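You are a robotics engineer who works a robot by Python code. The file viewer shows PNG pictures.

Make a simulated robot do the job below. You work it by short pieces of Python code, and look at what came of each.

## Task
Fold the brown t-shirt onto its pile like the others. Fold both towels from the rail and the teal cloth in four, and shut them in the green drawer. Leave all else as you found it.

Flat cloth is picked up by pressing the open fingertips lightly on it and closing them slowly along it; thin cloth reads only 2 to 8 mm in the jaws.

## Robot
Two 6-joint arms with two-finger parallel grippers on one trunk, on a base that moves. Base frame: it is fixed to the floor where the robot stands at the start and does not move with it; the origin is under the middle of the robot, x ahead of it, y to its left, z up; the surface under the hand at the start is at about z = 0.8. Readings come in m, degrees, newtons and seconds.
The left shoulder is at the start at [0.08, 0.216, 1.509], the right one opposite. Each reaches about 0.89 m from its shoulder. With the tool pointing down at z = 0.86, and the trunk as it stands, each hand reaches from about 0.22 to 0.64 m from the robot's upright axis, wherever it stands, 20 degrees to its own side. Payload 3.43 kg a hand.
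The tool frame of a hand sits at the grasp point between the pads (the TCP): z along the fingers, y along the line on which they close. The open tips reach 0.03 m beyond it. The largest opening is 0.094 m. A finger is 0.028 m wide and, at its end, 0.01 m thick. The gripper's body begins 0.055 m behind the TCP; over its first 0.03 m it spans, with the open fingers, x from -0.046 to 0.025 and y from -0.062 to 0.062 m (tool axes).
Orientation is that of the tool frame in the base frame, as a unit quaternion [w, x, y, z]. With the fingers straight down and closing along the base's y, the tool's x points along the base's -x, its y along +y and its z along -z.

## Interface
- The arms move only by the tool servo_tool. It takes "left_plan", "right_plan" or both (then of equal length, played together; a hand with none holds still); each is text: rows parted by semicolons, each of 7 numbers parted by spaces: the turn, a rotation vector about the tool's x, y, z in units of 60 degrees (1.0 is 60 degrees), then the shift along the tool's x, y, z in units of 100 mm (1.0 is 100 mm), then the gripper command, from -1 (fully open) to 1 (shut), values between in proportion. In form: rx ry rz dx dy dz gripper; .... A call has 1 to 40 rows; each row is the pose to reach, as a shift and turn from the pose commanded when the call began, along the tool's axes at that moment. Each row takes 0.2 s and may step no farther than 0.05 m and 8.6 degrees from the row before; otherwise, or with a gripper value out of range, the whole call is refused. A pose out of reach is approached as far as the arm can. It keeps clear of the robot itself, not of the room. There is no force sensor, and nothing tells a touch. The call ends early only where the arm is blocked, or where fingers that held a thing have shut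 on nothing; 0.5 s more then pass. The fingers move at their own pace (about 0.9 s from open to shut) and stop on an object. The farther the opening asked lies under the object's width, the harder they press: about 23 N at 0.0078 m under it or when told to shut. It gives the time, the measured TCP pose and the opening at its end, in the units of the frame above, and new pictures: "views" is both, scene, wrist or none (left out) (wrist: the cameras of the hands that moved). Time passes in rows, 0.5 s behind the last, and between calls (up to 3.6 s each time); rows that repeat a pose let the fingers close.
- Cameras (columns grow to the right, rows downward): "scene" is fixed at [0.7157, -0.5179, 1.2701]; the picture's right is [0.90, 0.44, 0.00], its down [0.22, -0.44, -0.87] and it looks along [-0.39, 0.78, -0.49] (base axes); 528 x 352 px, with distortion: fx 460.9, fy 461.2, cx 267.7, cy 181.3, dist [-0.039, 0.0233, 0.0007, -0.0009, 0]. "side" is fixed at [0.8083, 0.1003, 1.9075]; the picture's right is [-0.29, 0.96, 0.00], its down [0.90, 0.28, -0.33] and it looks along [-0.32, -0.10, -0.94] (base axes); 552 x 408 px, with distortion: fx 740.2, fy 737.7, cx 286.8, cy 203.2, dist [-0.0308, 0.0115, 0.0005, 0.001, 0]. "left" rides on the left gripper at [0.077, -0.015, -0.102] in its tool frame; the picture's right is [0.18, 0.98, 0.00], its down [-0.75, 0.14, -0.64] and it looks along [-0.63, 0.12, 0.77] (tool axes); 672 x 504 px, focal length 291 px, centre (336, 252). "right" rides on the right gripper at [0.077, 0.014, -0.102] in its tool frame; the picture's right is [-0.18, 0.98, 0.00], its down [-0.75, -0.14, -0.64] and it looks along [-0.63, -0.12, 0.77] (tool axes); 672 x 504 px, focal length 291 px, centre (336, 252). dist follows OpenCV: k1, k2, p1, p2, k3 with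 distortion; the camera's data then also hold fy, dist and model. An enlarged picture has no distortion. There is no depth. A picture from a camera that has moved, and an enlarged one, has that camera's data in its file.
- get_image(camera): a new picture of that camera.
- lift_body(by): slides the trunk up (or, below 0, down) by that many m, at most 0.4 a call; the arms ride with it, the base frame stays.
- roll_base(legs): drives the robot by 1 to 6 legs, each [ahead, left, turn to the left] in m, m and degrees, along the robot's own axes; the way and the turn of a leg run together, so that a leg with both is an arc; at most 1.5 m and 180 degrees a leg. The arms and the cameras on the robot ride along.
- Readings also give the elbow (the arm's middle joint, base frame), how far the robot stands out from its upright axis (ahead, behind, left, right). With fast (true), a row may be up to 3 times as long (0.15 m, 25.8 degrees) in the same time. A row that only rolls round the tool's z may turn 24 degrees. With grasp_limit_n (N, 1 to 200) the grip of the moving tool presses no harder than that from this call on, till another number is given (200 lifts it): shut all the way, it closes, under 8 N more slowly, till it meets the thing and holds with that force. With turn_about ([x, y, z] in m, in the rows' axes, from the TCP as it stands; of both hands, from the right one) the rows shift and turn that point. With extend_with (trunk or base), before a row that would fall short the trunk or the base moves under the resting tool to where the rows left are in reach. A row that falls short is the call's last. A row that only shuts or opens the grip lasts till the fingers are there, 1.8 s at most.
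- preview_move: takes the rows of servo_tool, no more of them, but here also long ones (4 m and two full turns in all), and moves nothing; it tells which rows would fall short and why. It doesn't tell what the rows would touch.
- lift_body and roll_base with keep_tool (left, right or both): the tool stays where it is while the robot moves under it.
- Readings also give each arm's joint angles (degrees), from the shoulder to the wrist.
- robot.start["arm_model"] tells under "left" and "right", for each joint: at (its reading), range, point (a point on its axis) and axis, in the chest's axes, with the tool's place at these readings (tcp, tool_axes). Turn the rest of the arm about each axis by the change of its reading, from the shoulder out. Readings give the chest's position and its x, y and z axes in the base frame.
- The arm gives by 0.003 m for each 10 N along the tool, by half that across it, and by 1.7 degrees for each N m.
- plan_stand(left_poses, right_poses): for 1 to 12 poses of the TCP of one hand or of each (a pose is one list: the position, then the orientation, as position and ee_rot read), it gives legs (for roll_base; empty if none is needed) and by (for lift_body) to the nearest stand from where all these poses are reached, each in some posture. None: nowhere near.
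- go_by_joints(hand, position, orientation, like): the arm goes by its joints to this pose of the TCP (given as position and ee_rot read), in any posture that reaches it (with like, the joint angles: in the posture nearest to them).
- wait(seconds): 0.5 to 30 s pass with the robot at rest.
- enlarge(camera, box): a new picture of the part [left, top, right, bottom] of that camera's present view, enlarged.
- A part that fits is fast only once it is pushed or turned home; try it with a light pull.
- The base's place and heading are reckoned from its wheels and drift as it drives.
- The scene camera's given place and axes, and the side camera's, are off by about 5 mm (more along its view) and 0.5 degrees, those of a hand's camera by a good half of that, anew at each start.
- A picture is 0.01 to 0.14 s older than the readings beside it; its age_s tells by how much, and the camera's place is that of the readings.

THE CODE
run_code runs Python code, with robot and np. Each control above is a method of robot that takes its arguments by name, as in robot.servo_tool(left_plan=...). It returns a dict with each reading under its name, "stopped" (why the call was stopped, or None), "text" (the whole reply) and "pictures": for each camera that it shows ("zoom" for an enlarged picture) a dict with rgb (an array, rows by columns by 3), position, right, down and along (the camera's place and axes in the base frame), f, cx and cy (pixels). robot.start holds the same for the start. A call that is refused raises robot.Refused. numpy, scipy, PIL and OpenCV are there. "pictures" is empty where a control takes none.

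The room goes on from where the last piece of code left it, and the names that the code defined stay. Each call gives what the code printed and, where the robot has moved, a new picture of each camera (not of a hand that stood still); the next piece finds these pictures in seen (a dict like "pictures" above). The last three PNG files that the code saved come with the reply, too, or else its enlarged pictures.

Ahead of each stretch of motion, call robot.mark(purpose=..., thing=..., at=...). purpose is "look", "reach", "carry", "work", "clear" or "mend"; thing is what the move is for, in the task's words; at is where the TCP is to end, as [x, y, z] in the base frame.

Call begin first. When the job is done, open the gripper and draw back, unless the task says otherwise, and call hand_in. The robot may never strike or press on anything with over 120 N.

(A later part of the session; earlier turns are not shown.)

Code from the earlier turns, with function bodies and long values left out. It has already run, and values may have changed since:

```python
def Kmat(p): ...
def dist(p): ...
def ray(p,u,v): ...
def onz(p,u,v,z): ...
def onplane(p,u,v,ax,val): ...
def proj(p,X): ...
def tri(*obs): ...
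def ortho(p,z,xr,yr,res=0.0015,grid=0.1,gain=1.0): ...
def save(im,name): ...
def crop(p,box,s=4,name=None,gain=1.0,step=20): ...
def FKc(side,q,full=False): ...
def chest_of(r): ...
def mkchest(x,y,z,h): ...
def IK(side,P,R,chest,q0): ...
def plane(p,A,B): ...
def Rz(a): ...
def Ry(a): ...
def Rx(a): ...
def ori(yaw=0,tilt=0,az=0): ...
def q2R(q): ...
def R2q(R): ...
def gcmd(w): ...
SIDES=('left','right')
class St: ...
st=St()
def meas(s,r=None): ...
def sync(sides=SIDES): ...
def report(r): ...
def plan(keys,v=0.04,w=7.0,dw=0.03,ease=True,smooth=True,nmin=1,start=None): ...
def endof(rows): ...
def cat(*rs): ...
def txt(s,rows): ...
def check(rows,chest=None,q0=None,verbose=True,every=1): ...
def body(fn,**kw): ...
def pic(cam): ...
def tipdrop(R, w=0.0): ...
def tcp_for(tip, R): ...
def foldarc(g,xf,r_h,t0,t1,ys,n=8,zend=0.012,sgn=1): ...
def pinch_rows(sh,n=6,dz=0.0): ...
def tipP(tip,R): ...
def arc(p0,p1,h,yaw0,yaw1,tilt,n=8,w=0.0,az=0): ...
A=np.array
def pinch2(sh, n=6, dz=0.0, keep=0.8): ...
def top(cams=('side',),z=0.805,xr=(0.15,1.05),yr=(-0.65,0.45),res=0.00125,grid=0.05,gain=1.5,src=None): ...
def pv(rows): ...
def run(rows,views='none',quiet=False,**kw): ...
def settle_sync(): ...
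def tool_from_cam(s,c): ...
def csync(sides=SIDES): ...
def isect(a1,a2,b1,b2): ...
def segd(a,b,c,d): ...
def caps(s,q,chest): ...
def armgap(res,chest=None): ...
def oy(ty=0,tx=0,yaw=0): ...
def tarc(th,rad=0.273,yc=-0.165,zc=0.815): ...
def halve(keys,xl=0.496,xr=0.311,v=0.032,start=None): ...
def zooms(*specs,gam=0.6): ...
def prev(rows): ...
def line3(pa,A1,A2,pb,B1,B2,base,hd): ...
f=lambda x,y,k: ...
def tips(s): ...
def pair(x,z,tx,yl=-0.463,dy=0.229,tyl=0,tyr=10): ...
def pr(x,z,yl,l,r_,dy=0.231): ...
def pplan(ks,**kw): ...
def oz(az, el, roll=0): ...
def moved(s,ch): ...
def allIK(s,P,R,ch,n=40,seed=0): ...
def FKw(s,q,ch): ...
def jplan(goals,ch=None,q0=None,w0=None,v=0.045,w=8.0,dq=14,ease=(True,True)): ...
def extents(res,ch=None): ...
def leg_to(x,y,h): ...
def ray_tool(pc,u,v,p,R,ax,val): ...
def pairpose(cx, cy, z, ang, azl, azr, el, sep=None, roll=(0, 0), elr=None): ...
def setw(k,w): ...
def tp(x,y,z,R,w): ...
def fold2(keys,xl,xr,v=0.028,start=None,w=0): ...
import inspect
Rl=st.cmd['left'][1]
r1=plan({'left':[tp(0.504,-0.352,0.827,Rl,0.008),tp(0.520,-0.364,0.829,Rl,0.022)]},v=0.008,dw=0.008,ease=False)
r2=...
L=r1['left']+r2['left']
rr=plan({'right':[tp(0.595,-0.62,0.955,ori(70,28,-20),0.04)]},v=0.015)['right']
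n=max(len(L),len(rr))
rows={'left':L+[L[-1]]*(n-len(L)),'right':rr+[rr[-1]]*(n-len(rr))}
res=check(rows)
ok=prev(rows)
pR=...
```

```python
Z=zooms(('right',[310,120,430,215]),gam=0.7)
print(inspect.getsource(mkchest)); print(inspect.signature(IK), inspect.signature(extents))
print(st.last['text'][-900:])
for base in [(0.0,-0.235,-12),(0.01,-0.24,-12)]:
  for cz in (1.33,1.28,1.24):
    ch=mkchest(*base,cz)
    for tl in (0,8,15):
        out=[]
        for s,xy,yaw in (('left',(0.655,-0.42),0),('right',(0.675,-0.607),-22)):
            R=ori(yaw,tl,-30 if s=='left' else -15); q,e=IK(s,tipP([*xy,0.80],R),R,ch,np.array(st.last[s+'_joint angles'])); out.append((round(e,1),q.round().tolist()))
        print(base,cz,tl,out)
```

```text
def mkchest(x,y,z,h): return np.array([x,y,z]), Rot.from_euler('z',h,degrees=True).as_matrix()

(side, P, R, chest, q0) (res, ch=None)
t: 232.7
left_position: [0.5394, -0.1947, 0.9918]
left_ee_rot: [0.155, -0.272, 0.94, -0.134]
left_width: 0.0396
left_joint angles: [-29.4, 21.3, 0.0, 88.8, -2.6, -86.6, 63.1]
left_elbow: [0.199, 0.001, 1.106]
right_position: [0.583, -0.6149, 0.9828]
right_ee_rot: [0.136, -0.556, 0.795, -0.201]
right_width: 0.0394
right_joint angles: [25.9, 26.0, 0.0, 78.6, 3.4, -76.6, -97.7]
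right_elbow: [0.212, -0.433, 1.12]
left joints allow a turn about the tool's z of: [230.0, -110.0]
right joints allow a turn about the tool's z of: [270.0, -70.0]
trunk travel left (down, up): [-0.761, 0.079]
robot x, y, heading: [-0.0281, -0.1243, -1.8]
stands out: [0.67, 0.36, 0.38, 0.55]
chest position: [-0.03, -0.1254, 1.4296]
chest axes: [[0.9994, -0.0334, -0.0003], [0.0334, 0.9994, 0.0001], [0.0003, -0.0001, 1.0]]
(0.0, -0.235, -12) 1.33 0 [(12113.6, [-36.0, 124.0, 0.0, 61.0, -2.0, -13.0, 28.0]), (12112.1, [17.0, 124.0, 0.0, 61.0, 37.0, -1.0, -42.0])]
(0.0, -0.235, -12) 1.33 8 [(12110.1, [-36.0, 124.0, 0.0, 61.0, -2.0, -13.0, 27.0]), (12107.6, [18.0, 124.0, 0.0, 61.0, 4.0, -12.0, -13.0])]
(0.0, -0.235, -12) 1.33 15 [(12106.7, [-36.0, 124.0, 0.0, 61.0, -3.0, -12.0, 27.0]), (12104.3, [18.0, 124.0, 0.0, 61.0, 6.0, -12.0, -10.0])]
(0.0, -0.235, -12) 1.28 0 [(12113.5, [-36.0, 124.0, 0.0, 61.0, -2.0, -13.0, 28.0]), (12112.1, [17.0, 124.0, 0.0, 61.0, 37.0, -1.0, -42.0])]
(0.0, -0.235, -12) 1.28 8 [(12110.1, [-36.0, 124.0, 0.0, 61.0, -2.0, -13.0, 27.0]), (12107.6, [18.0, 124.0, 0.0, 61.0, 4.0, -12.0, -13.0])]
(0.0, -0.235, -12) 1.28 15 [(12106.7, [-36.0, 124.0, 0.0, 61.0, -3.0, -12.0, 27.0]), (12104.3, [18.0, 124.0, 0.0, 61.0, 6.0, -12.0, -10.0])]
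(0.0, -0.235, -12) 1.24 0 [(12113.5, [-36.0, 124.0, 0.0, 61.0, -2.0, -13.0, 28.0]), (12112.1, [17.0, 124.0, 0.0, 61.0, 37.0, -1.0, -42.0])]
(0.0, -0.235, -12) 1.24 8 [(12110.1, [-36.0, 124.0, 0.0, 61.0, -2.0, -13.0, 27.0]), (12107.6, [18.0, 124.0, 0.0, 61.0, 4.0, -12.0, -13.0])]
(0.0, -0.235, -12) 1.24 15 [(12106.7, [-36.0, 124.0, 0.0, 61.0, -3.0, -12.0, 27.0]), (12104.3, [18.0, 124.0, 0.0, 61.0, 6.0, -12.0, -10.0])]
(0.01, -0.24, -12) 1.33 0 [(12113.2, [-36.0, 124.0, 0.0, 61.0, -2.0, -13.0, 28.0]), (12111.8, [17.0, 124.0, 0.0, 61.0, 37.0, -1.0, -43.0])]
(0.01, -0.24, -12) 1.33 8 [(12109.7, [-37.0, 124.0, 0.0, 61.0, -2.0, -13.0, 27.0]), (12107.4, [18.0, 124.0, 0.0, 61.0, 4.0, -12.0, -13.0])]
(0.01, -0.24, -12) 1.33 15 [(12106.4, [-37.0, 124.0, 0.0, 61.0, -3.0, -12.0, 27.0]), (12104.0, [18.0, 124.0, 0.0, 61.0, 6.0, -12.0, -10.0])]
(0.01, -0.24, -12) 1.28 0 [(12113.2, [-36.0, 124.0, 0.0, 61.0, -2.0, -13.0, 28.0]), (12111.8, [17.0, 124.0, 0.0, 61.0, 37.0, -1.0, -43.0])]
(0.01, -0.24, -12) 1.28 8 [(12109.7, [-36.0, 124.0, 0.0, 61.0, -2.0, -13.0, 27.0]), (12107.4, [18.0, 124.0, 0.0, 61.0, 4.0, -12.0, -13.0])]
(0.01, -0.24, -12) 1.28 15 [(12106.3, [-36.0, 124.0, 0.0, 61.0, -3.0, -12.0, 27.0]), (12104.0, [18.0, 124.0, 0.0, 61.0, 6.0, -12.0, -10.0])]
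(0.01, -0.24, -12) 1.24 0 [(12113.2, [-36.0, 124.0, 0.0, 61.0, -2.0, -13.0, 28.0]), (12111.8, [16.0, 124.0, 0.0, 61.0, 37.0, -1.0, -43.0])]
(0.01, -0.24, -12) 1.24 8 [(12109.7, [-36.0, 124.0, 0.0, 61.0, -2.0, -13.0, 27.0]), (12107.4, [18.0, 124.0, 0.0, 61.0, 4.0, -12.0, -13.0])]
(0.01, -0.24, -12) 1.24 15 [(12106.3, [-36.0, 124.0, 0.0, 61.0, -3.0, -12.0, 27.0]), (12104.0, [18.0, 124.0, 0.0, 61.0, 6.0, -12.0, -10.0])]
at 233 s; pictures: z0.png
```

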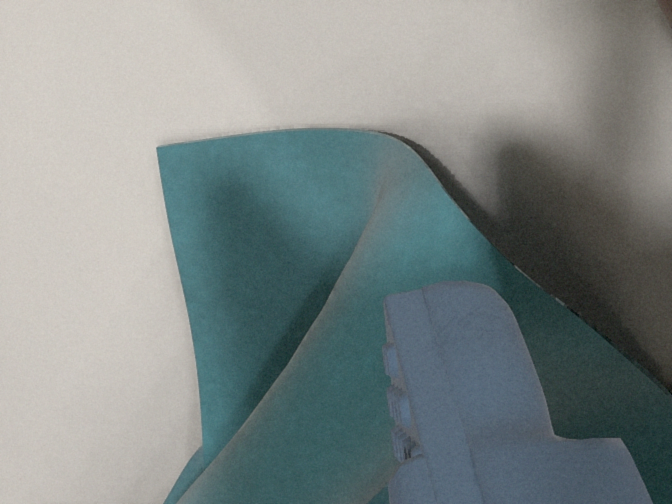

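```python
print('D',onz(Z[0],157,147,0.802),onz(Z[0],330,128,0.802),onz(Z[0],203,440,0.802))
for base in [(0.0,-0.235,-12),(0.01,-0.24,-12)]:
  for cz in (1.33,1.28,1.24):
    ch=mkchest(base[0],base[1],cz,base[2])
    for tl in (0,8,15):
        out=[]
        for s,xy,yaw in (('left',(0.655,-0.42),0),('right',(0.675,-0.607),-22)):
            R=ori(yaw,tl,-30 if s=='left' else -15); q,e=IK(s,tipP([*xy,0.80],R),R,ch,np.array(st.last[s+'_joint angles'])); out.append((round(float(e),1),q.round().tolist()))
        print(base,cz,tl,out)
```

```text
D [ 0.6909 -0.6198  0.802 ] [ 0.6536 -0.6104  0.802 ] [ 0.7164 -0.5562  0.802 ]
(0.0, -0.235, -12) 1.33 0 [(28.2, [-23.0, 59.0, 0.0, 12.0, 0.0, -69.0, 35.0]), (31.7, [1.0, 60.0, 0.0, 12.0, -0.0, -69.0, 9.0])]
(0.0, -0.235, -12) 1.33 8 [(3.9, [-24.0, 58.0, 0.0, 12.0, -1.0, -63.0, 36.0]), (7.4, [1.0, 59.0, 0.0, 12.0, -0.0, -62.0, 10.0])]
(0.0, -0.235, -12) 1.33 15 [(0.0, [-24.0, 45.0, 0.0, 39.0, -2.0, -69.0, 36.0]), (0.0, [0.0, 46.0, 0.0, 36.0, -1.0, -67.0, 10.0])]
(0.0, -0.235, -12) 1.28 0 [(11.8, [-23.0, 63.0, 0.0, 12.0, 0.0, -75.0, 35.0]), (15.3, [1.0, 64.0, 0.0, 12.0, -0.0, -74.0, 9.0])]
(0.0, -0.235, -12) 1.28 8 [(0.0, [-24.0, 51.0, 0.0, 37.0, -1.0, -80.0, 36.0]), (0.0, [1.0, 53.0, 0.0, 34.0, -0.0, -78.0, 9.0])]
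(0.0, -0.235, -12) 1.28 15 [(0.0, [-24.0, 43.0, 0.0, 52.0, -2.0, -79.0, 36.0]), (0.0, [0.0, 44.0, 0.0, 50.0, -1.0, -78.0, 10.0])]
(0.0, -0.235, -12) 1.24 0 [(0.8, [-23.0, 67.0, 0.0, 12.0, 0.0, -79.0, 35.0]), (4.4, [1.0, 67.0, 0.0, 12.0, -0.0, -79.0, 9.0])]
(0.0, -0.235, -12) 1.24 8 [(0.0, [-24.0, 50.0, 0.0, 46.0, -1.0, -88.0, 36.0]), (0.0, [1.0, 51.0, 0.0, 44.0, -0.0, -87.0, 9.0])]
(0.0, -0.235, -12) 1.24 15 [(0.0, [-24.0, 43.0, 0.0, 58.0, -2.0, -86.0, 36.0]), (0.0, [0.0, 44.0, 0.0, 57.0, -1.0, -86.0, 10.0])]
(0.01, -0.24, -12) 1.33 0 [(19.6, [-24.0, 59.0, 0.0, 12.0, 0.0, -70.0, 36.0]), (23.2, [0.0, 59.0, 0.0, 12.0, -0.0, -70.0, 10.0])]
(0.01, -0.24, -12) 1.33 8 [(0.0, [-24.0, 51.0, 0.0, 27.0, -1.0, -70.0, 36.0]), (0.0, [0.0, 55.0, 0.0, 20.0, -0.0, -67.0, 10.0])]
(0.01, -0.24, -12) 1.33 15 [(0.0, [-24.0, 41.0, 0.0, 45.0, -2.0, -72.0, 37.0]), (0.0, [0.0, 43.0, 0.0, 43.0, -1.0, -71.0, 10.0])]
(0.01, -0.24, -12) 1.28 0 [(3.1, [-24.0, 63.0, 0.0, 12.0, 0.0, -75.0, 36.0]), (6.8, [0.0, 63.0, 0.0, 12.0, -0.0, -75.0, 10.0])]
(0.01, -0.24, -12) 1.28 8 [(0.0, [-24.0, 47.0, 0.0, 44.0, -1.0, -83.0, 36.0]), (0.0, [0.0, 49.0, 0.0, 41.0, -0.0, -82.0, 10.0])]
(0.01, -0.24, -12) 1.28 15 [(0.0, [-24.0, 40.0, 0.0, 56.0, -2.0, -82.0, 36.0]), (0.0, [0.0, 41.0, 0.0, 55.0, -1.0, -81.0, 10.0])]
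(0.01, -0.24, -12) 1.24 0 [(0.0, [-24.0, 57.0, 0.0, 32.0, 0.0, -89.0, 36.0]), (0.0, [0.0, 60.0, 0.0, 27.0, -0.0, -87.0, 10.0])]
(0.01, -0.24, -12) 1.24 8 [(0.0, [-24.0, 47.0, 0.0, 52.0, -1.0, -91.0, 36.0]), (0.0, [0.0, 48.0, 0.0, 50.0, -0.0, -90.0, 10.0])]
(0.01, -0.24, -12) 1.24 15 [(0.0, [-24.0, 41.0, 0.0, 63.0, -2.0, -88.0, 36.0]), (0.0, [0.0, 42.0, 0.0, 61.0, -1.0, -88.0, 10.0])]
at 233 s; pictures: none, as the robot has not moved
```

```python
robot.mark(purpose='reach',thing='teal cloth',at=[0.66,-0.425,0.83])
r=body('roll_base',legs=[leg_to(0.008,-0.238,-12)],keep_tool='right')
print(r['text'][:200])
```

```text
t 236.2 stopped: None base [0.0075, -0.2342, -12.0] chest [0.0078, -0.2365, 1.4296]
  left [ 0.5556 -0.4044  0.9916] err mm [0. 0. 0.] deg 0.0 w 0.0396 q [-29.5, 21.2, 0.0, 88.9, -2.7, -86.6, 63.2] el [0.255, -0.151, 1.105]
  right [ 0.5828 -0.6134  0.9824] err mm [0. 0. 0.] deg 0.0 w 0.0394 q [2.3, 19.0, 0.0, 89.4, -3.2, -80.4, -84.3] el [0.189, -0.501, 1.099]
t: 236.2
left_position: [0.5556, -0.4044, 0.9916]
left_ee_rot: [0.143, -0.188, 0.961, -0.147]
left_width: 0.0396
left_joint angles: [-29.5, 21.2, 0.0, 88.9, -2.7, -86.6, 63.2]
left_elbow: [0.255, -0.1
at 236 s; pictures: scene, left, side
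```

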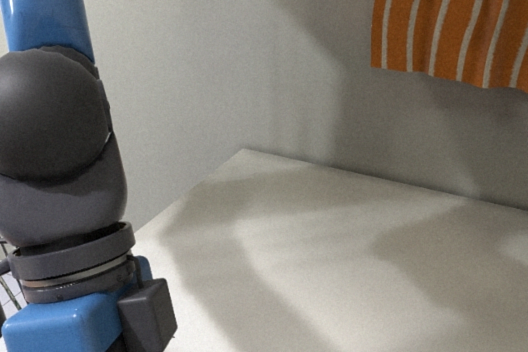

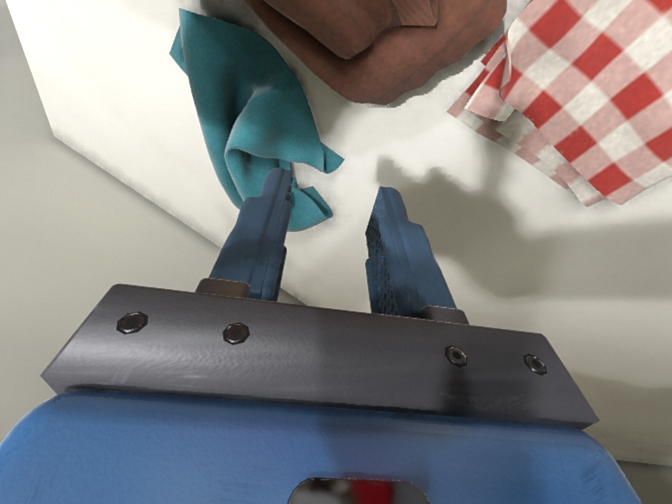

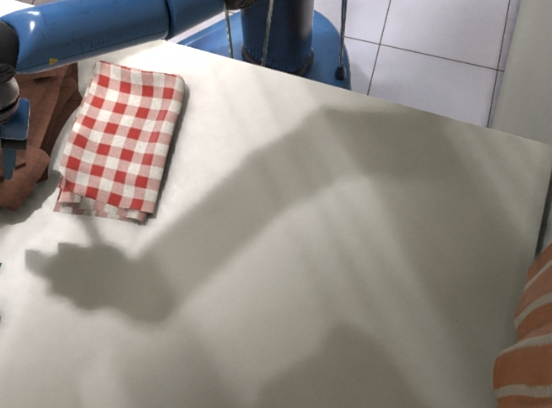

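```python
csync()
KL=[tp(0.648,-0.412,0.895,ori(45,22,-30),0.012)]; KR=[tp(0.682,-0.615,0.895,ori(26,24,-15),0.03)]
rows=plan({'left':KL,'right':KR},v=0.03)
res=check(rows); armgap(res); ok=prev(rows)
ch2=mkchest(0.008,-0.2365,1.245,-12)
for s in SIDES:
    q,e=IK(s,rows[s][-1][0],rows[s][-1][1],ch2,res[s][0][-1]); print(s,q.round(),e,(ch2[0]+ch2[1]@FKc(s,q,True)[2][3]).round(3),(ch2[0]+ch2[1]@FKc(s,q,True)[2][5]).round(3))
for s,xy,yaw in (('left',(0.665,-0.43),45),('right',(0.683,-0.603),26)):
    R=ori(yaw,0); q,e=IK(s,tipP([*xy,0.80],R),R,ch2,res[s][0][-1]); print(s,q.round(),e)
```

```text
csync left [ 0.2 -0.1 -0. ]
csync right [-0.9  0.1 -0.5]
left n 8 maxerr 0.0 bad [] 
  qmin [-29.  22.   0.  57.  -3. -85.  65.] qmax [-24.  33.   0.  87.  -3. -69.  82.] maxstep 5.0 
  elbow min [ 0.26 -0.18  1.11] max [ 0.32 -0.15  1.15]
right n 8 maxerr 0.0 bad [] 
  qmin [  1.  20.   0.  50.  -3. -79. -81.] qmax [  2.  37.   0.  87.  -1. -63. -39.] maxstep 7.0 
  elbow min [ 0.19 -0.52  1.1 ] max [ 0.28 -0.5   1.16]
arm gap (np.float64(0.081), 7, 'cam', 'body')
PREVIEW: every row is in reach
left [-24.  39.   0.  82.  -2. -98.  81.] 1.8609693333338575e-13 [ 0.336 -0.194  0.985] [ 0.572 -0.368  1.113]
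right [  1.  41.   0.  77.  -1. -94. -39.] 2.097164760090041e-13 [ 0.299 -0.523  0.995] [ 0.59 -0.59  1.11]
left [-24.  66.   0.  12.   0. -78.  81.] 7.31510320051025
right [  0.  66.   0.  12.  -0. -78. -38.] 4.721871882854177
at 236 s; pictures: scene, side
```

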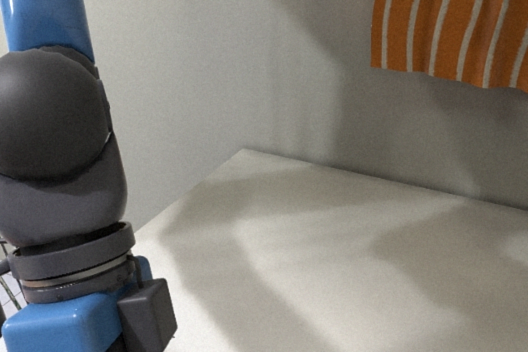

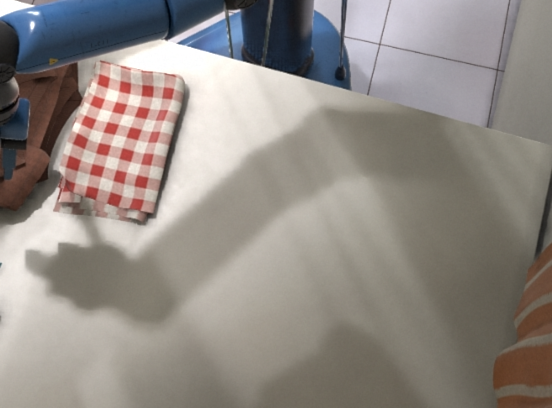

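```python
KL=[tp(0.652,-0.414,0.895,ori(45,20,-30),0.012)]; KR=[tp(0.686,-0.617,0.895,ori(26,20,-15),0.03)]
rows=plan({'left':KL,'right':KR},v=0.03)
res=check(rows,verbose=False); ok=prev(rows)
ch2=mkchest(0.008,-0.2365,1.19,-12)
for s in SIDES:
    q,e=IK(s,rows[s][-1][0],rows[s][-1][1],ch2,res[s][0][-1]); print(s,q.round(),e,(ch2[0]+ch2[1]@FKc(s,q,True)[2][3]).round(3),(ch2[0]+ch2[1]@FKc(s,q,True)[2][5]).round(3))
for s,xy,yaw in (('left',(0.668,-0.433),45),('right',(0.683,-0.603),26)):
    R=ori(yaw,0); q,e=IK(s,tipP([*xy,0.80],R),R,ch2,res[s][0][-1]); print(s,q.round(),e)
if ok:
    run(rows,quiet=True)
    r=body('lift_body',by=-0.24,keep_tool='both')
```

```text
PREVIEW: every row is in reach
left [ -24.   45.    0.   81.   -2. -106.   80.] 1.8444434264828282e-13 [ 0.358 -0.209  0.959] [ 0.582 -0.374  1.116]
right [   1.   48.    0.   74.   -1. -103.  -39.] 3.82917760396562e-13 [ 0.328 -0.531  0.976] [ 0.608 -0.596  1.116]
left [-24.  67.   0.  21.   0. -88.  81.] 4.1760203388503894e-13
right [  0.  62.   0.  31.  -0. -93. -38.] 3.726077039403518e-13
t 242.5 stopped: None base [0.0075, -0.2343, -12.0] chest [0.008, -0.236, 1.1907]
  left [ 0.6427 -0.4086  0.9238] err mm [0. 0. 0.] deg 0.0 w 0.0136 q [-24.3, 44.8, 0.0, 81.3, -2.2, -106.2, 80.4] el [0.357, -0.208, 0.96]
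  right [ 0.6774 -0.6145  0.9251] err mm [0. 0. 0.] deg 0.0 w 0.0304 q [1.2, 48.5, 0.0, 74.1, -0.6, -102.5, -39.5] el [0.329, -0.531, 0.978]
at 242 s; pictures: scene, right, left, side
```

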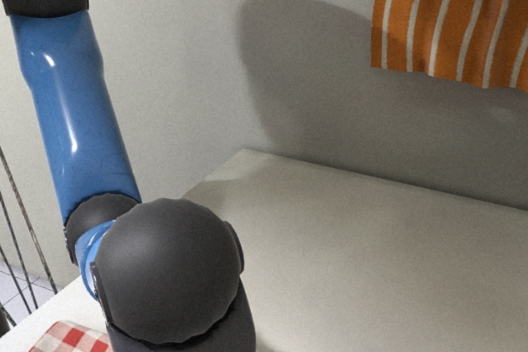

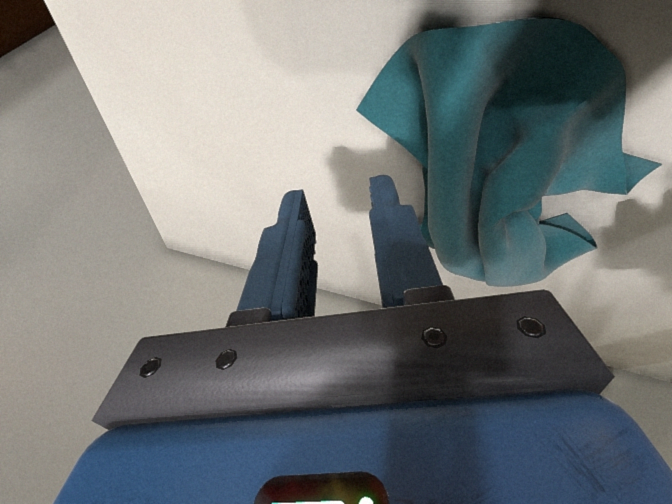

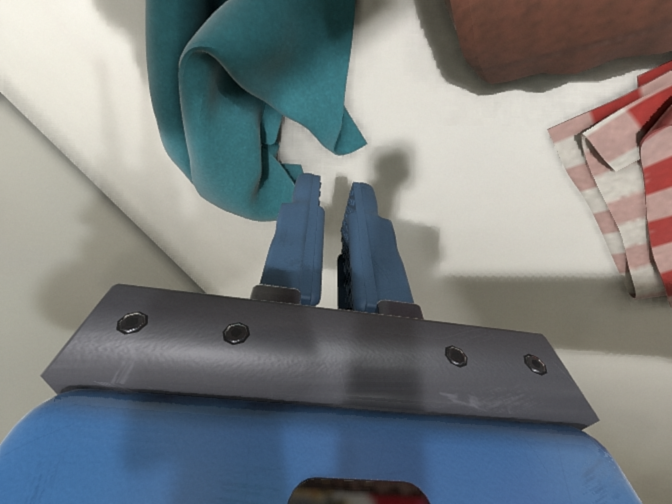

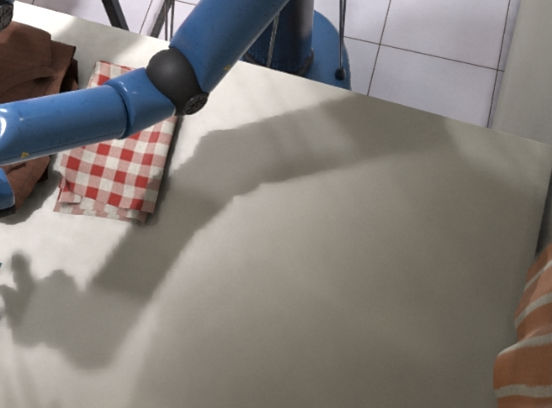

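```python
csync()
Z=zooms(('left',[290,85,400,168]),('right',[570,120,672,215]),gam=0.6)
pL=seen['left']; pR=seen['right']
print('D',onz(pR,357,109,0.802)); print('A',onz(pL,367,144,0.802),onz(pR,662,164,0.802),tri((pL,367,144),(pR,662,164)))
print('Afold',tri((pL,335,155),(pR,626,194)))
save(np.hstack([ortho(pL,0.802,(0.62,0.74),(-0.49,-0.37),res=0.00025,grid=0.01,gain=1.5),ortho(pR,0.802,(0.62,0.74),(-0.66,-0.54),res=0.00025,grid=0.01,gain=1.5)]),'o.png')
```

```text
csync left [ 0.7 -0.1  0.2]
csync right [-0.3  0.2 -0.2]
D [ 0.6912 -0.6185  0.802 ]
A [ 0.6609 -0.4155  0.802 ] [ 0.6568 -0.4083  0.802 ] (array([ 0.6551, -0.4173,  0.8107]), [0.0019, 0.0019])
Afold (array([ 0.6759, -0.4235,  0.8218]), [0.002, 0.002])
at 242 s; pictures: z0.png, z1.png, o.png
```

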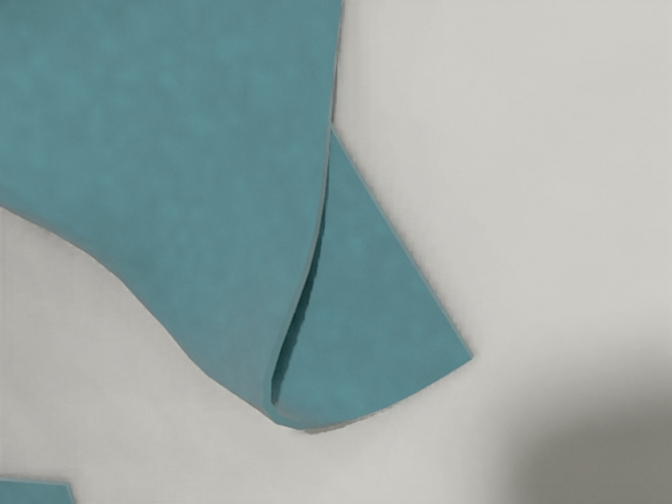

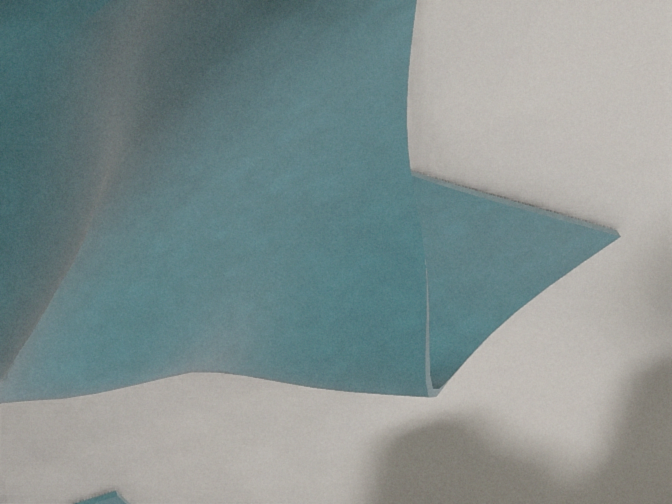

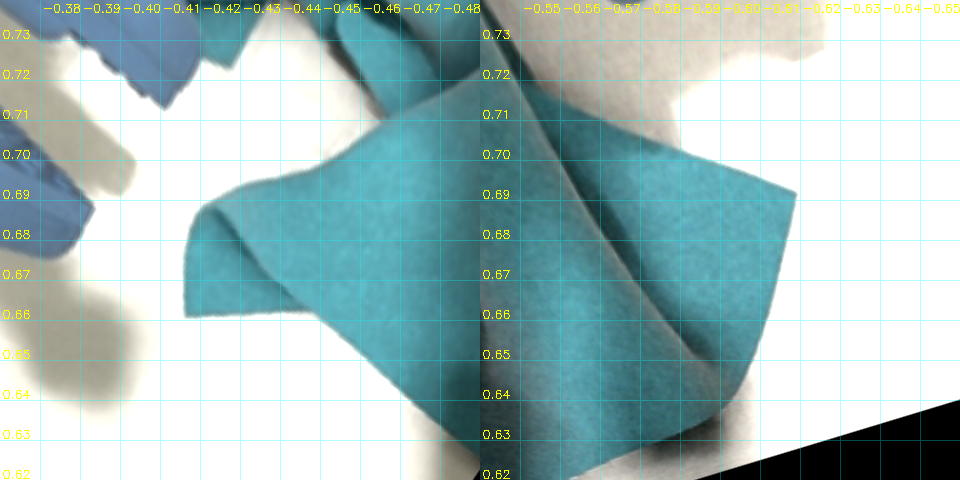

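```python
CA=A([0.660,-0.416]); bA=A([0.707,-0.707]); CD=A([0.691,-0.6185]); bD=A([-0.477,0.879])
Rl=ori(45,0); Rr=ori(28.5,0)
def at(C,b,s,z,R,w): return tp(C[0]+b[0]*s,C[1]+b[1]*s,z,R,w)
r1=plan({'left':[at(CA,bA,0.0,0.835,ori(45,3,-30),0.0),at(CA,bA,0.002,0.812,Rl,0.0)],'right':[at(CD,bD,0.004,0.835,ori(28.5,3,-15),0.013),at(CD,bD,0.008,0.812,Rr,0.013)]},v=0.022)
r2={'left':[at(CA,bA,0.008,0.808,Rl,0.0),at(CA,bA,0.0115,0.803,Rl,0.0),at(CA,bA,0.0115,0.7995,Rl,0.0)],'right':[at(CD,bD,0.013,0.808,Rr,0.013),at(CD,bD,0.017,0.803,Rr,0.013),at(CD,bD,0.017,0.7995,Rr,0.013)]}
rows=cat(r1,r2); res=check(rows); armgap(res); ok=prev(rows)
if ok:
    run(rows)
```

```text
left n 9 maxerr 0.0 bad [] 
  qmin [ -24.   46.    0.   28.   -2. -106.   80.] qmax [-23.  64.   0.  78.   0. -92.  80.] maxstep 11.0 
  elbow min [ 0.36 -0.24  0.97] max [ 0.41 -0.21  1.06]
right n 9 maxerr 0.0 bad [] 
  qmin [   0.   50.    0.   27.   -1. -102.  -42.] qmax [  1.  65.   0.  70.  -0. -92. -40.] maxstep 12.0 
  elbow min [ 0.33 -0.54  0.98] max [ 0.38 -0.53  1.07]
arm gap (np.float64(0.037), 7, 'cam', 'body')
PREVIEW: every row is in reach
t 244.5 stopped: None base [0.0075, -0.2343, -12.0] chest [0.0061, -0.2353, 1.191]
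  left [ 0.6669 -0.4238  0.8326] err mm [-1.2  0.3  3.1] deg 0.3 w 0.0 q [-23.5, 63.1, 0.0, 29.4, 0.0, -92.2, 80.6] el [0.407, -0.239, 1.06]
  right [ 0.6825 -0.6039  0.8324] err mm [-0.4 -0.3  2.9] deg 0.1 w 0.0124 q [0.4, 62.5, 0.0, 30.5, -0.1, -93.0, -40.8] el [0.372, -0.536, 1.057]
at 244 s; pictures: scene, right, left, side
```

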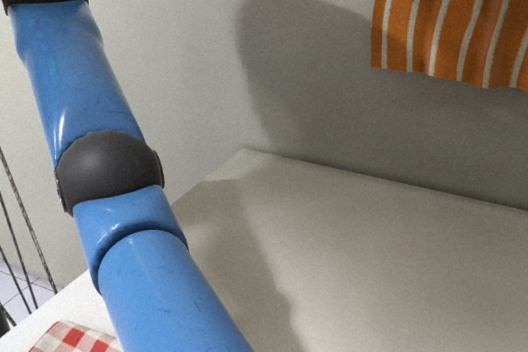

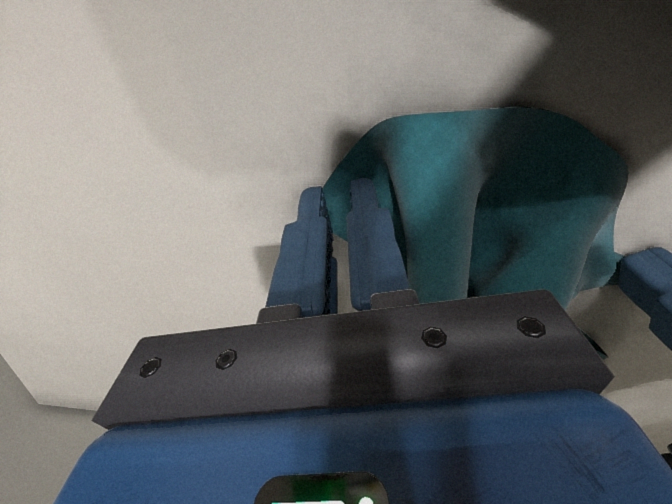

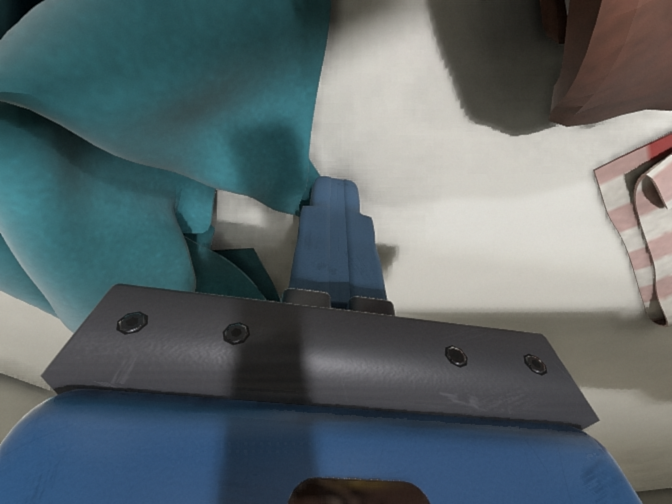

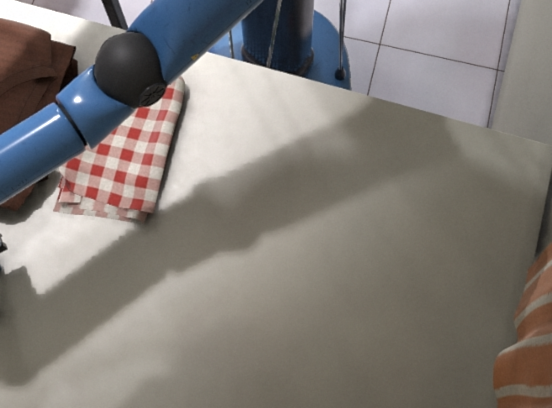

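```python
n=4
rows={'left':[at(CA,bA,0.0115+0.0125*i/n,0.7998,Rl,0.025*i/n) for i in range(1,n+1)],'right':[at(CD,bD,0.017+0.0085*i/n,0.7998,Rr,0.013+0.017*i/n) for i in range(1,n+1)]}
res=check(rows); ok=prev(rows)
if ok:
    run(rows)
    Z=zooms(('left',[240,110,420,245]),('right',[250,110,430,245]),gam=0.55)
```

```text
left n 4 maxerr 6.4 bad [1, 2, 3] 
  qmin [-24.  68.   0.  12.   0. -87.  80.] qmax [-23.  71.   0.  20.   0. -83.  81.] maxstep 7.0 
  elbow min [ 0.41 -0.25  1.09] max [ 0.42 -0.24  1.11]
right n 4 maxerr 0.0 bad [] 
  qmin [ -0.  61.   0.  30.   0. -95. -41.] qmax [  0.  62.   0.  34.   0. -93. -40.] maxstep 1.0 
  elbow min [ 0.37 -0.53  1.05] max [ 0.37 -0.53  1.06]
PREVIEW: left hand would fall short: row 4 (row 4: the arm is stretched; short by 0.005 m and 0.0 degrees; the last pose is in reach with the trunk moved by -0.05 m; with extend_with the robot looks for a place from which the rows are in reach)
at 244 s; pictures: scene, side
```

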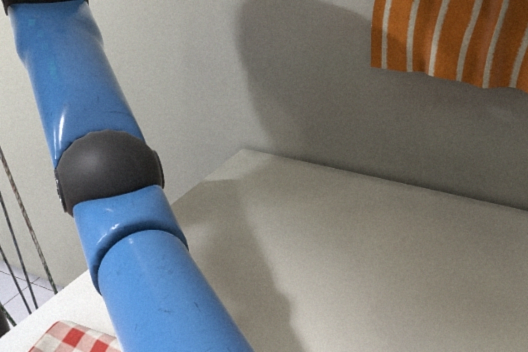

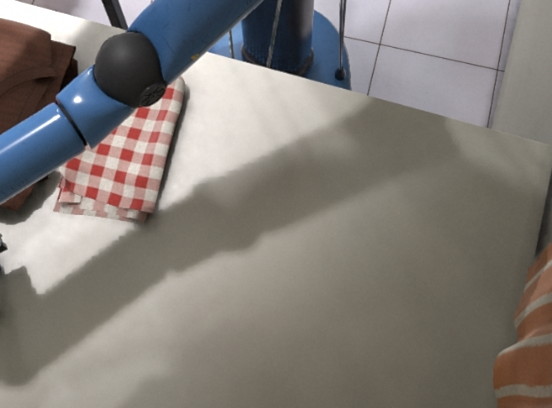

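```python
rows={'left':[at(CA,bA,0.0115+0.0105*i/n,0.7995,ori(45,1.6*i/n,-15),0.025*i/n) for i in range(1,n+1)],'right':[at(CD,bD,0.017+0.0085*i/n,0.7998,Rr,0.013+0.017*i/n) for i in range(1,n+1)]}
res=check(rows); ok=prev(rows)
if ok:
    run(rows)
    Z=zooms(('left',[240,110,420,245]),('right',[250,110,430,245]),gam=0.55)
```

```text
left n 4 maxerr 0.0 bad [] 
  qmin [-24.  66.   0.  14.  -1. -89.  80.] qmax [-23.  70.   0.  24.  -0. -83.  81.] maxstep 5.0 
  elbow min [ 0.41 -0.25  1.08] max [ 0.42 -0.24  1.1 ]
right n 4 maxerr 0.0 bad [] 
  qmin [ -0.  61.   0.  30.   0. -95. -41.] qmax [  0.  62.   0.  34.   0. -93. -40.] maxstep 1.0 
  elbow min [ 0.37 -0.53  1.05] max [ 0.37 -0.53  1.06]
PREVIEW: every row is in reach
t 245.5 stopped: None base [0.0075, -0.2343, -12.0] chest [0.0065, -0.2354, 1.1908]
  left [ 0.6739 -0.4312  0.8321] err mm [-0.8  0.1  2.6] deg 0.2 w 0.0245 q [-23.7, 66.8, 0.0, 21.7, -0.3, -87.0, 80.9] el [0.413, -0.245, 1.082]
  right [ 0.6783 -0.5964  0.8322] err mm [-0.5 -0.3  2.4] deg 0.1 w 0.03 q [-0.2, 59.8, 0.0, 36.0, 0.0, -95.8, -40.3] el [0.366, -0.531, 1.041]
at 246 s; pictures: scene, right, left, side, z0.png, z1.png
```

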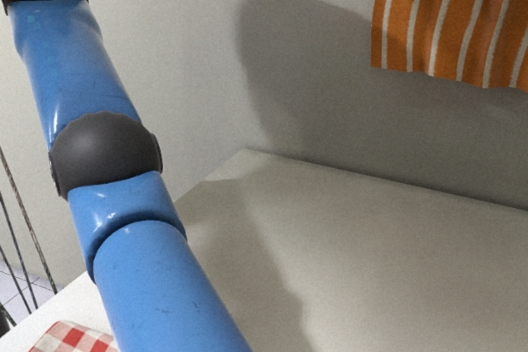

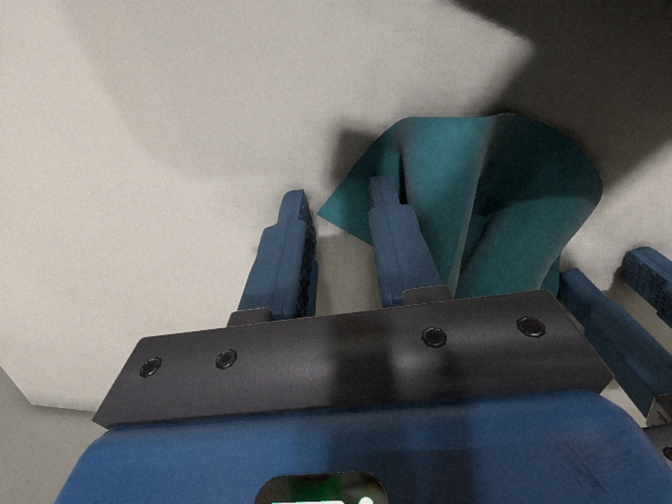

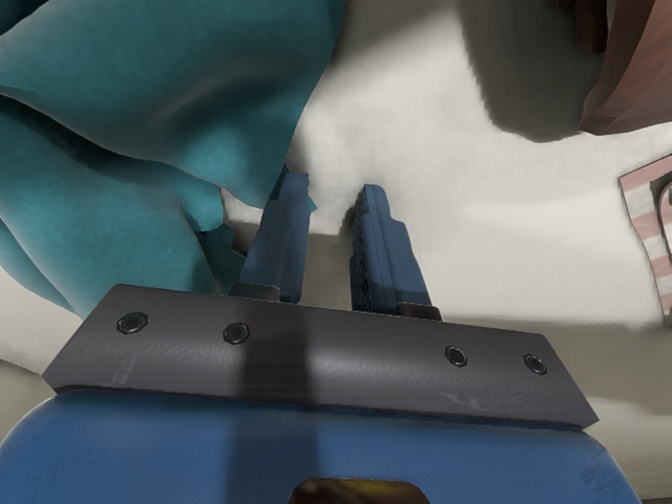

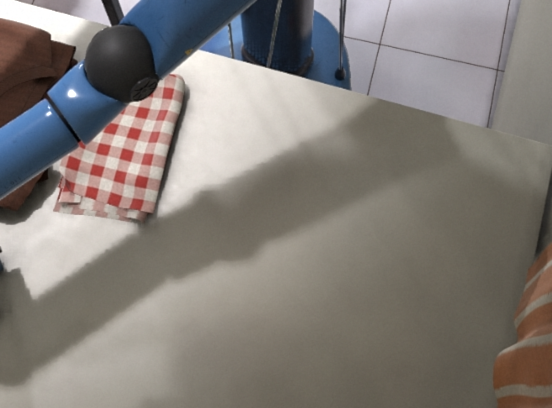

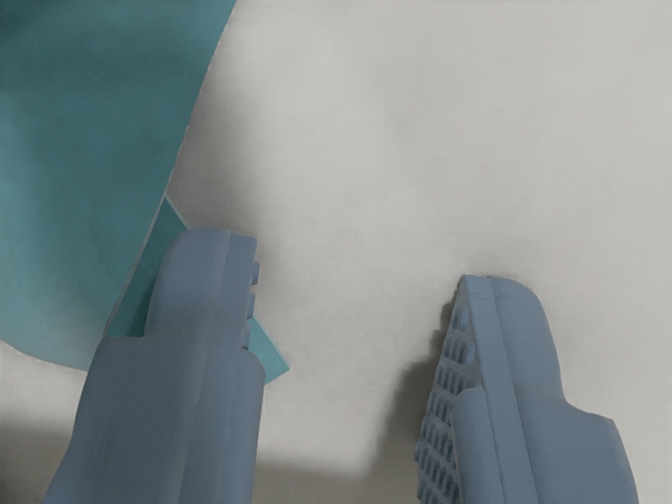

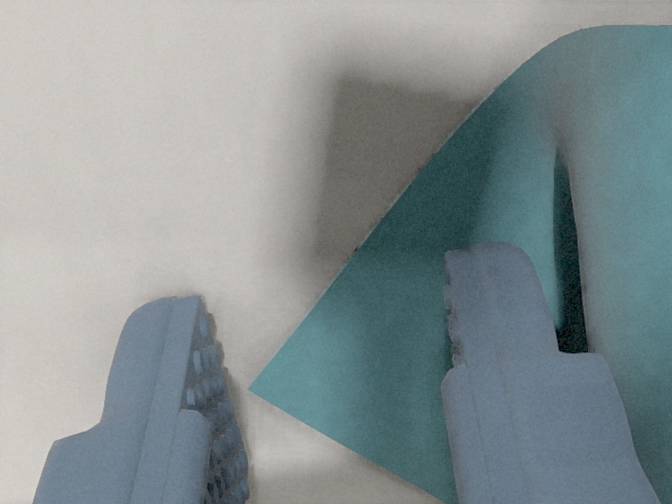

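```python
rp=pinch2({'right':tuple(bD)},n=6,keep=0.3)
t0=tips('left'); t1=t0+A([-0.028,0.040,0]); t1[2]=0.7998
L=[(tipP(t0+(t1-t0)*u,ori(45,1.6*(1-u),-15)),ori(45,1.6*(1-u),-15),0.025) for u in (0.08,0.24,0.42,0.6,0.78,0.93,1.0)]
rows={'left':L,'right':rp['right']}; res=check(rows); ok=prev(rows)
if ok:
    robot.mark(purpose='work',thing='teal cloth',at=list(map(float,L[-1][0])))
    run(rows)
    Z=zooms(('left',[210,90,420,248]),('right',[250,110,430,245]),gam=0.55)
```

```text
left n 7 maxerr 0.0 bad [] 
  qmin [ -24.   52.    0.   24.   -0. -103.   79.] qmax [-22.  65.   0.  52.   0. -88.  81.] maxstep 8.0 
  elbow min [ 0.38 -0.24  1.  ] max [ 0.41 -0.21  1.07]
right n 7 maxerr 0.0 bad [] 
  qmin [ -1.  59.   0.  35.   0. -96. -40.] qmax [ -0.  60.   0.  37.   0. -95. -40.] maxstep 0.0 
  elbow min [ 0.36 -0.53  1.04] max [ 0.37 -0.53  1.04]
PREVIEW: every row is in reach
t 247.6 stopped: None base [0.0075, -0.2343, -12.0] chest [0.0067, -0.2358, 1.1908]
  left [ 0.6468 -0.3926  0.8323] err mm [-0.8 -1.   2.5] deg 0.8 w 0.025 q [-22.1, 51.1, 0.0, 53.5, 0.1, -103.9, 79.3] el [0.383, -0.213, 0.992]
  right [ 0.6764 -0.5923  0.8323] err mm [-0.3 -0.2  2.5] deg 0.2 w 0.0026 q [-0.5, 58.7, 0.0, 38.3, 0.0, -97.0, -39.8] el [0.363, -0.529, 1.035]
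at 248 s; pictures: scene, right, left, side, z0.png, z1.png
```

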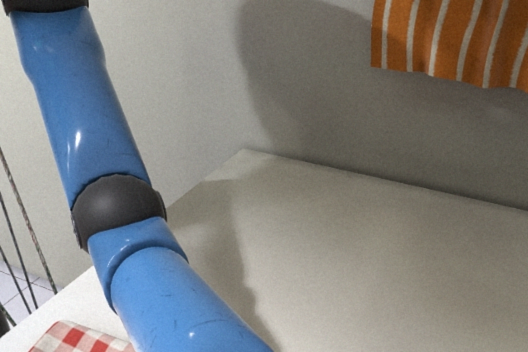

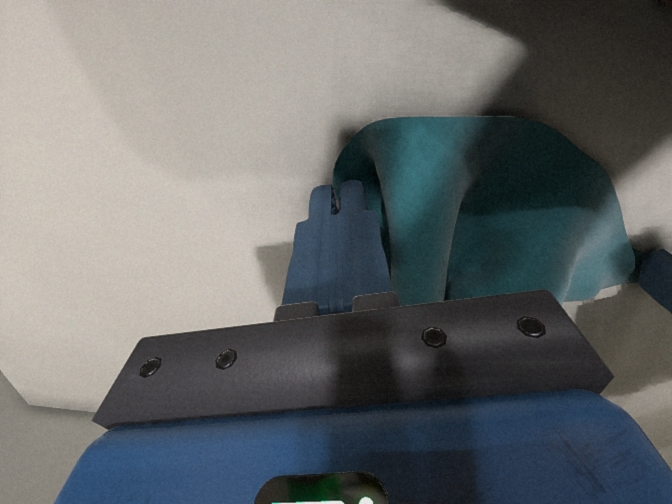

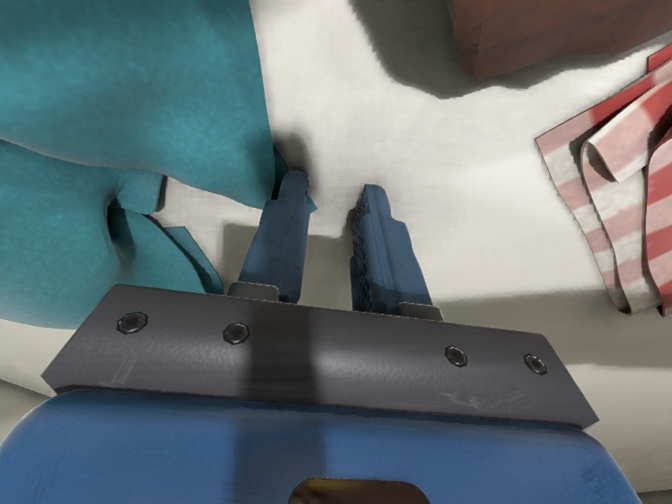

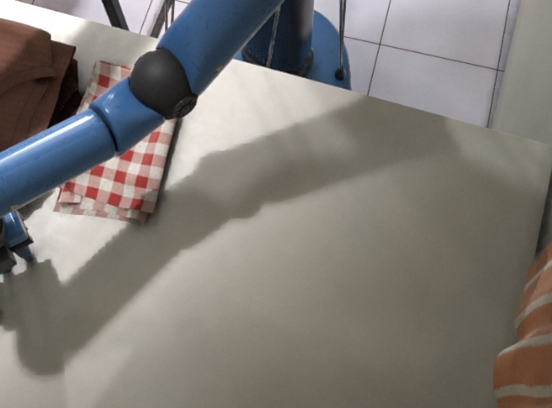

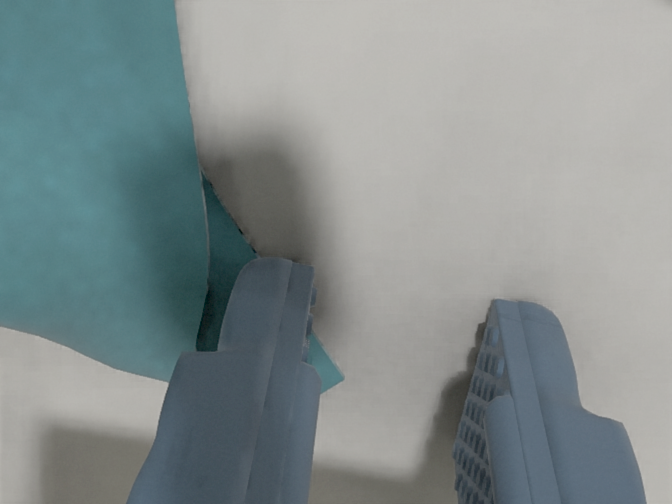

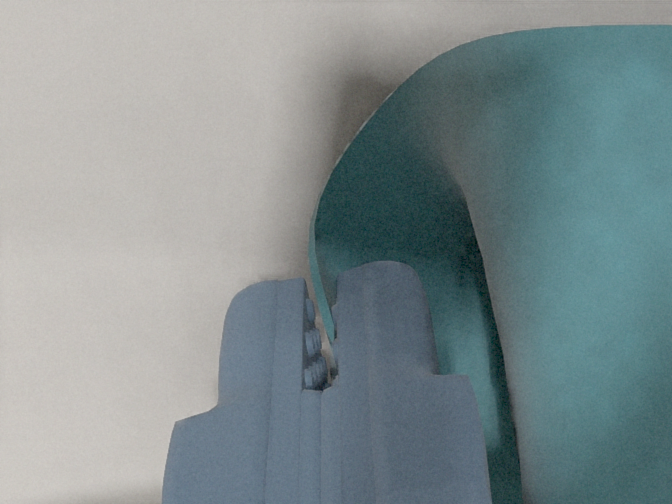

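```python
C0=tips('left')[:2].copy(); Rl=ori(45,3,-45)
L=[at(C0,bA,0.0,0.8065,ori(45,1,-45),0.028),at(C0,bA,0.006,0.8075,ori(45,2,-45),0.032),at(C0,bA,0.012,0.8075,Rl,0.032),at(C0,bA,0.018,0.807,Rl,0.032),at(C0,bA,0.019,0.7995,Rl,0.032)]
rows={'left':L}; res=check(rows); ok=prev(rows)
if ok:
    run(rows)
    Z=zooms(('left',[210,90,420,248]),gam=0.55)
```

```text
left n 5 maxerr 0.0 bad [] 
  qmin [ -22.   51.    0.   48.    0. -105.   79.] qmax [-22.  53.   0.  54.   1. -99.  79.] maxstep 3.0 
  elbow min [ 0.38 -0.22  0.99] max [ 0.39 -0.21  1.01]
PREVIEW: every row is in reach
t 248.9 stopped: None base [0.0074, -0.2342, -12.0] chest [0.0063, -0.2353, 1.1909]
  left [ 0.6586 -0.4034  0.8322] err mm [-1.3  0.5  2.7] deg 0.1 w 0.0322 q [-22.2, 53.3, 0.0, 49.1, 0.6, -99.6, 79.5] el [0.389, -0.217, 1.004]
  right [ 0.676  -0.5918  0.8323] err mm [-0.7  0.3  2.5] deg 0.2 w 0.0026 q [-0.5, 58.7, 0.0, 38.3, 0.0, -97.0, -39.8] el [0.3629, -0.529, 1.034]
at 249 s; pictures: scene, left, side, z0.png
```

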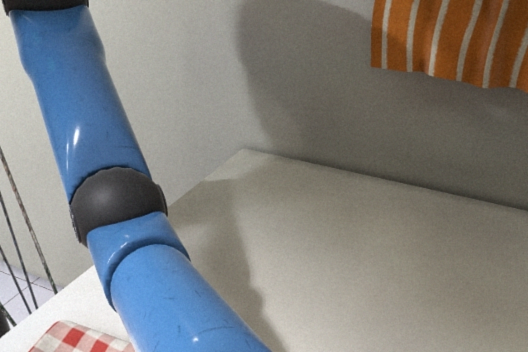

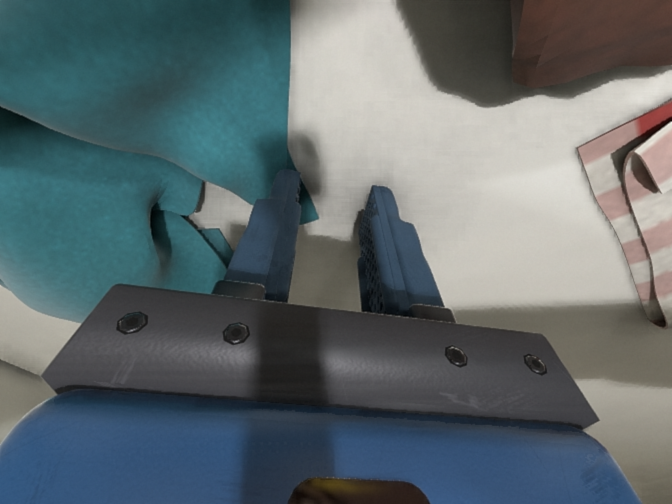

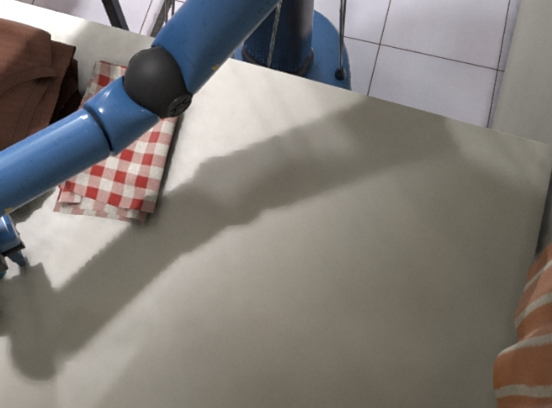

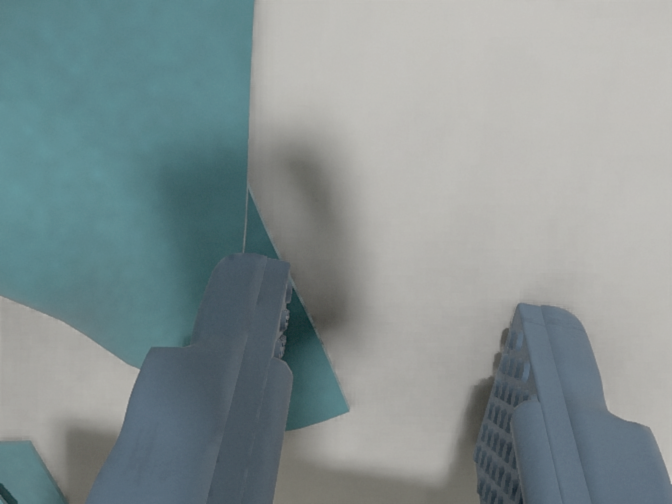

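```python
CA=onz(Z[0],349,411,0.802)[:2]; print(CA, (CA-tips('left')[:2])@bA)
Rl=ori(45,6,-45)
cc=CA+A([-0.003,-0.003])
L=[at(tips('left')[:2],bA,-0.001,0.818,ori(45,4,-45),0.034),at(cc,bA,0.002,0.832,ori(45,5,-45),0.04),at(cc,bA,0.013,0.830,Rl,0.04),at(cc,bA,0.013,0.815,Rl,0.04),at(cc,bA,0.013,0.8015,Rl,0.04)]
rows={'left':L}; res=check(rows); ok=prev(rows)
if ok:
    robot.mark(purpose='reach',thing='teal cloth',at=list(map(float,L[-1][0])))
    run(rows)
    Z=zooms(('left',[210,90,420,248]),gam=0.55)
```

```text
[ 0.6725 -0.4018] 0.005886539380246293
left n 5 maxerr 0.0 bad [] 
  qmin [ -22.   53.    0.   44.    1. -102.   79.] qmax [-22.  57.   0.  53.   1. -94.  79.] maxstep 4.0 
  elbow min [ 0.39 -0.22  1.  ] max [ 0.4  -0.22  1.02]
PREVIEW: every row is in reach
t 250.2 stopped: None base [0.0075, -0.2343, -12.0] chest [0.0065, -0.2355, 1.1909]
  left [ 0.6754 -0.4112  0.8338] err mm [-1.   0.6  2.5] deg 0.4 w 0.0402 q [-21.7, 55.6, 0.0, 44.7, 1.4, -94.7, 79.0] el [0.397, -0.219, 1.017]
  right [ 0.676  -0.5918  0.8323] err mm [-0.7  0.3  2.5] deg 0.2 w 0.0026 q [-0.5, 58.7, 0.0, 38.3, 0.1, -97.1, -39.8] el [0.363, -0.529, 1.035]
at 250 s; pictures: scene, left, side, z0.png
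```

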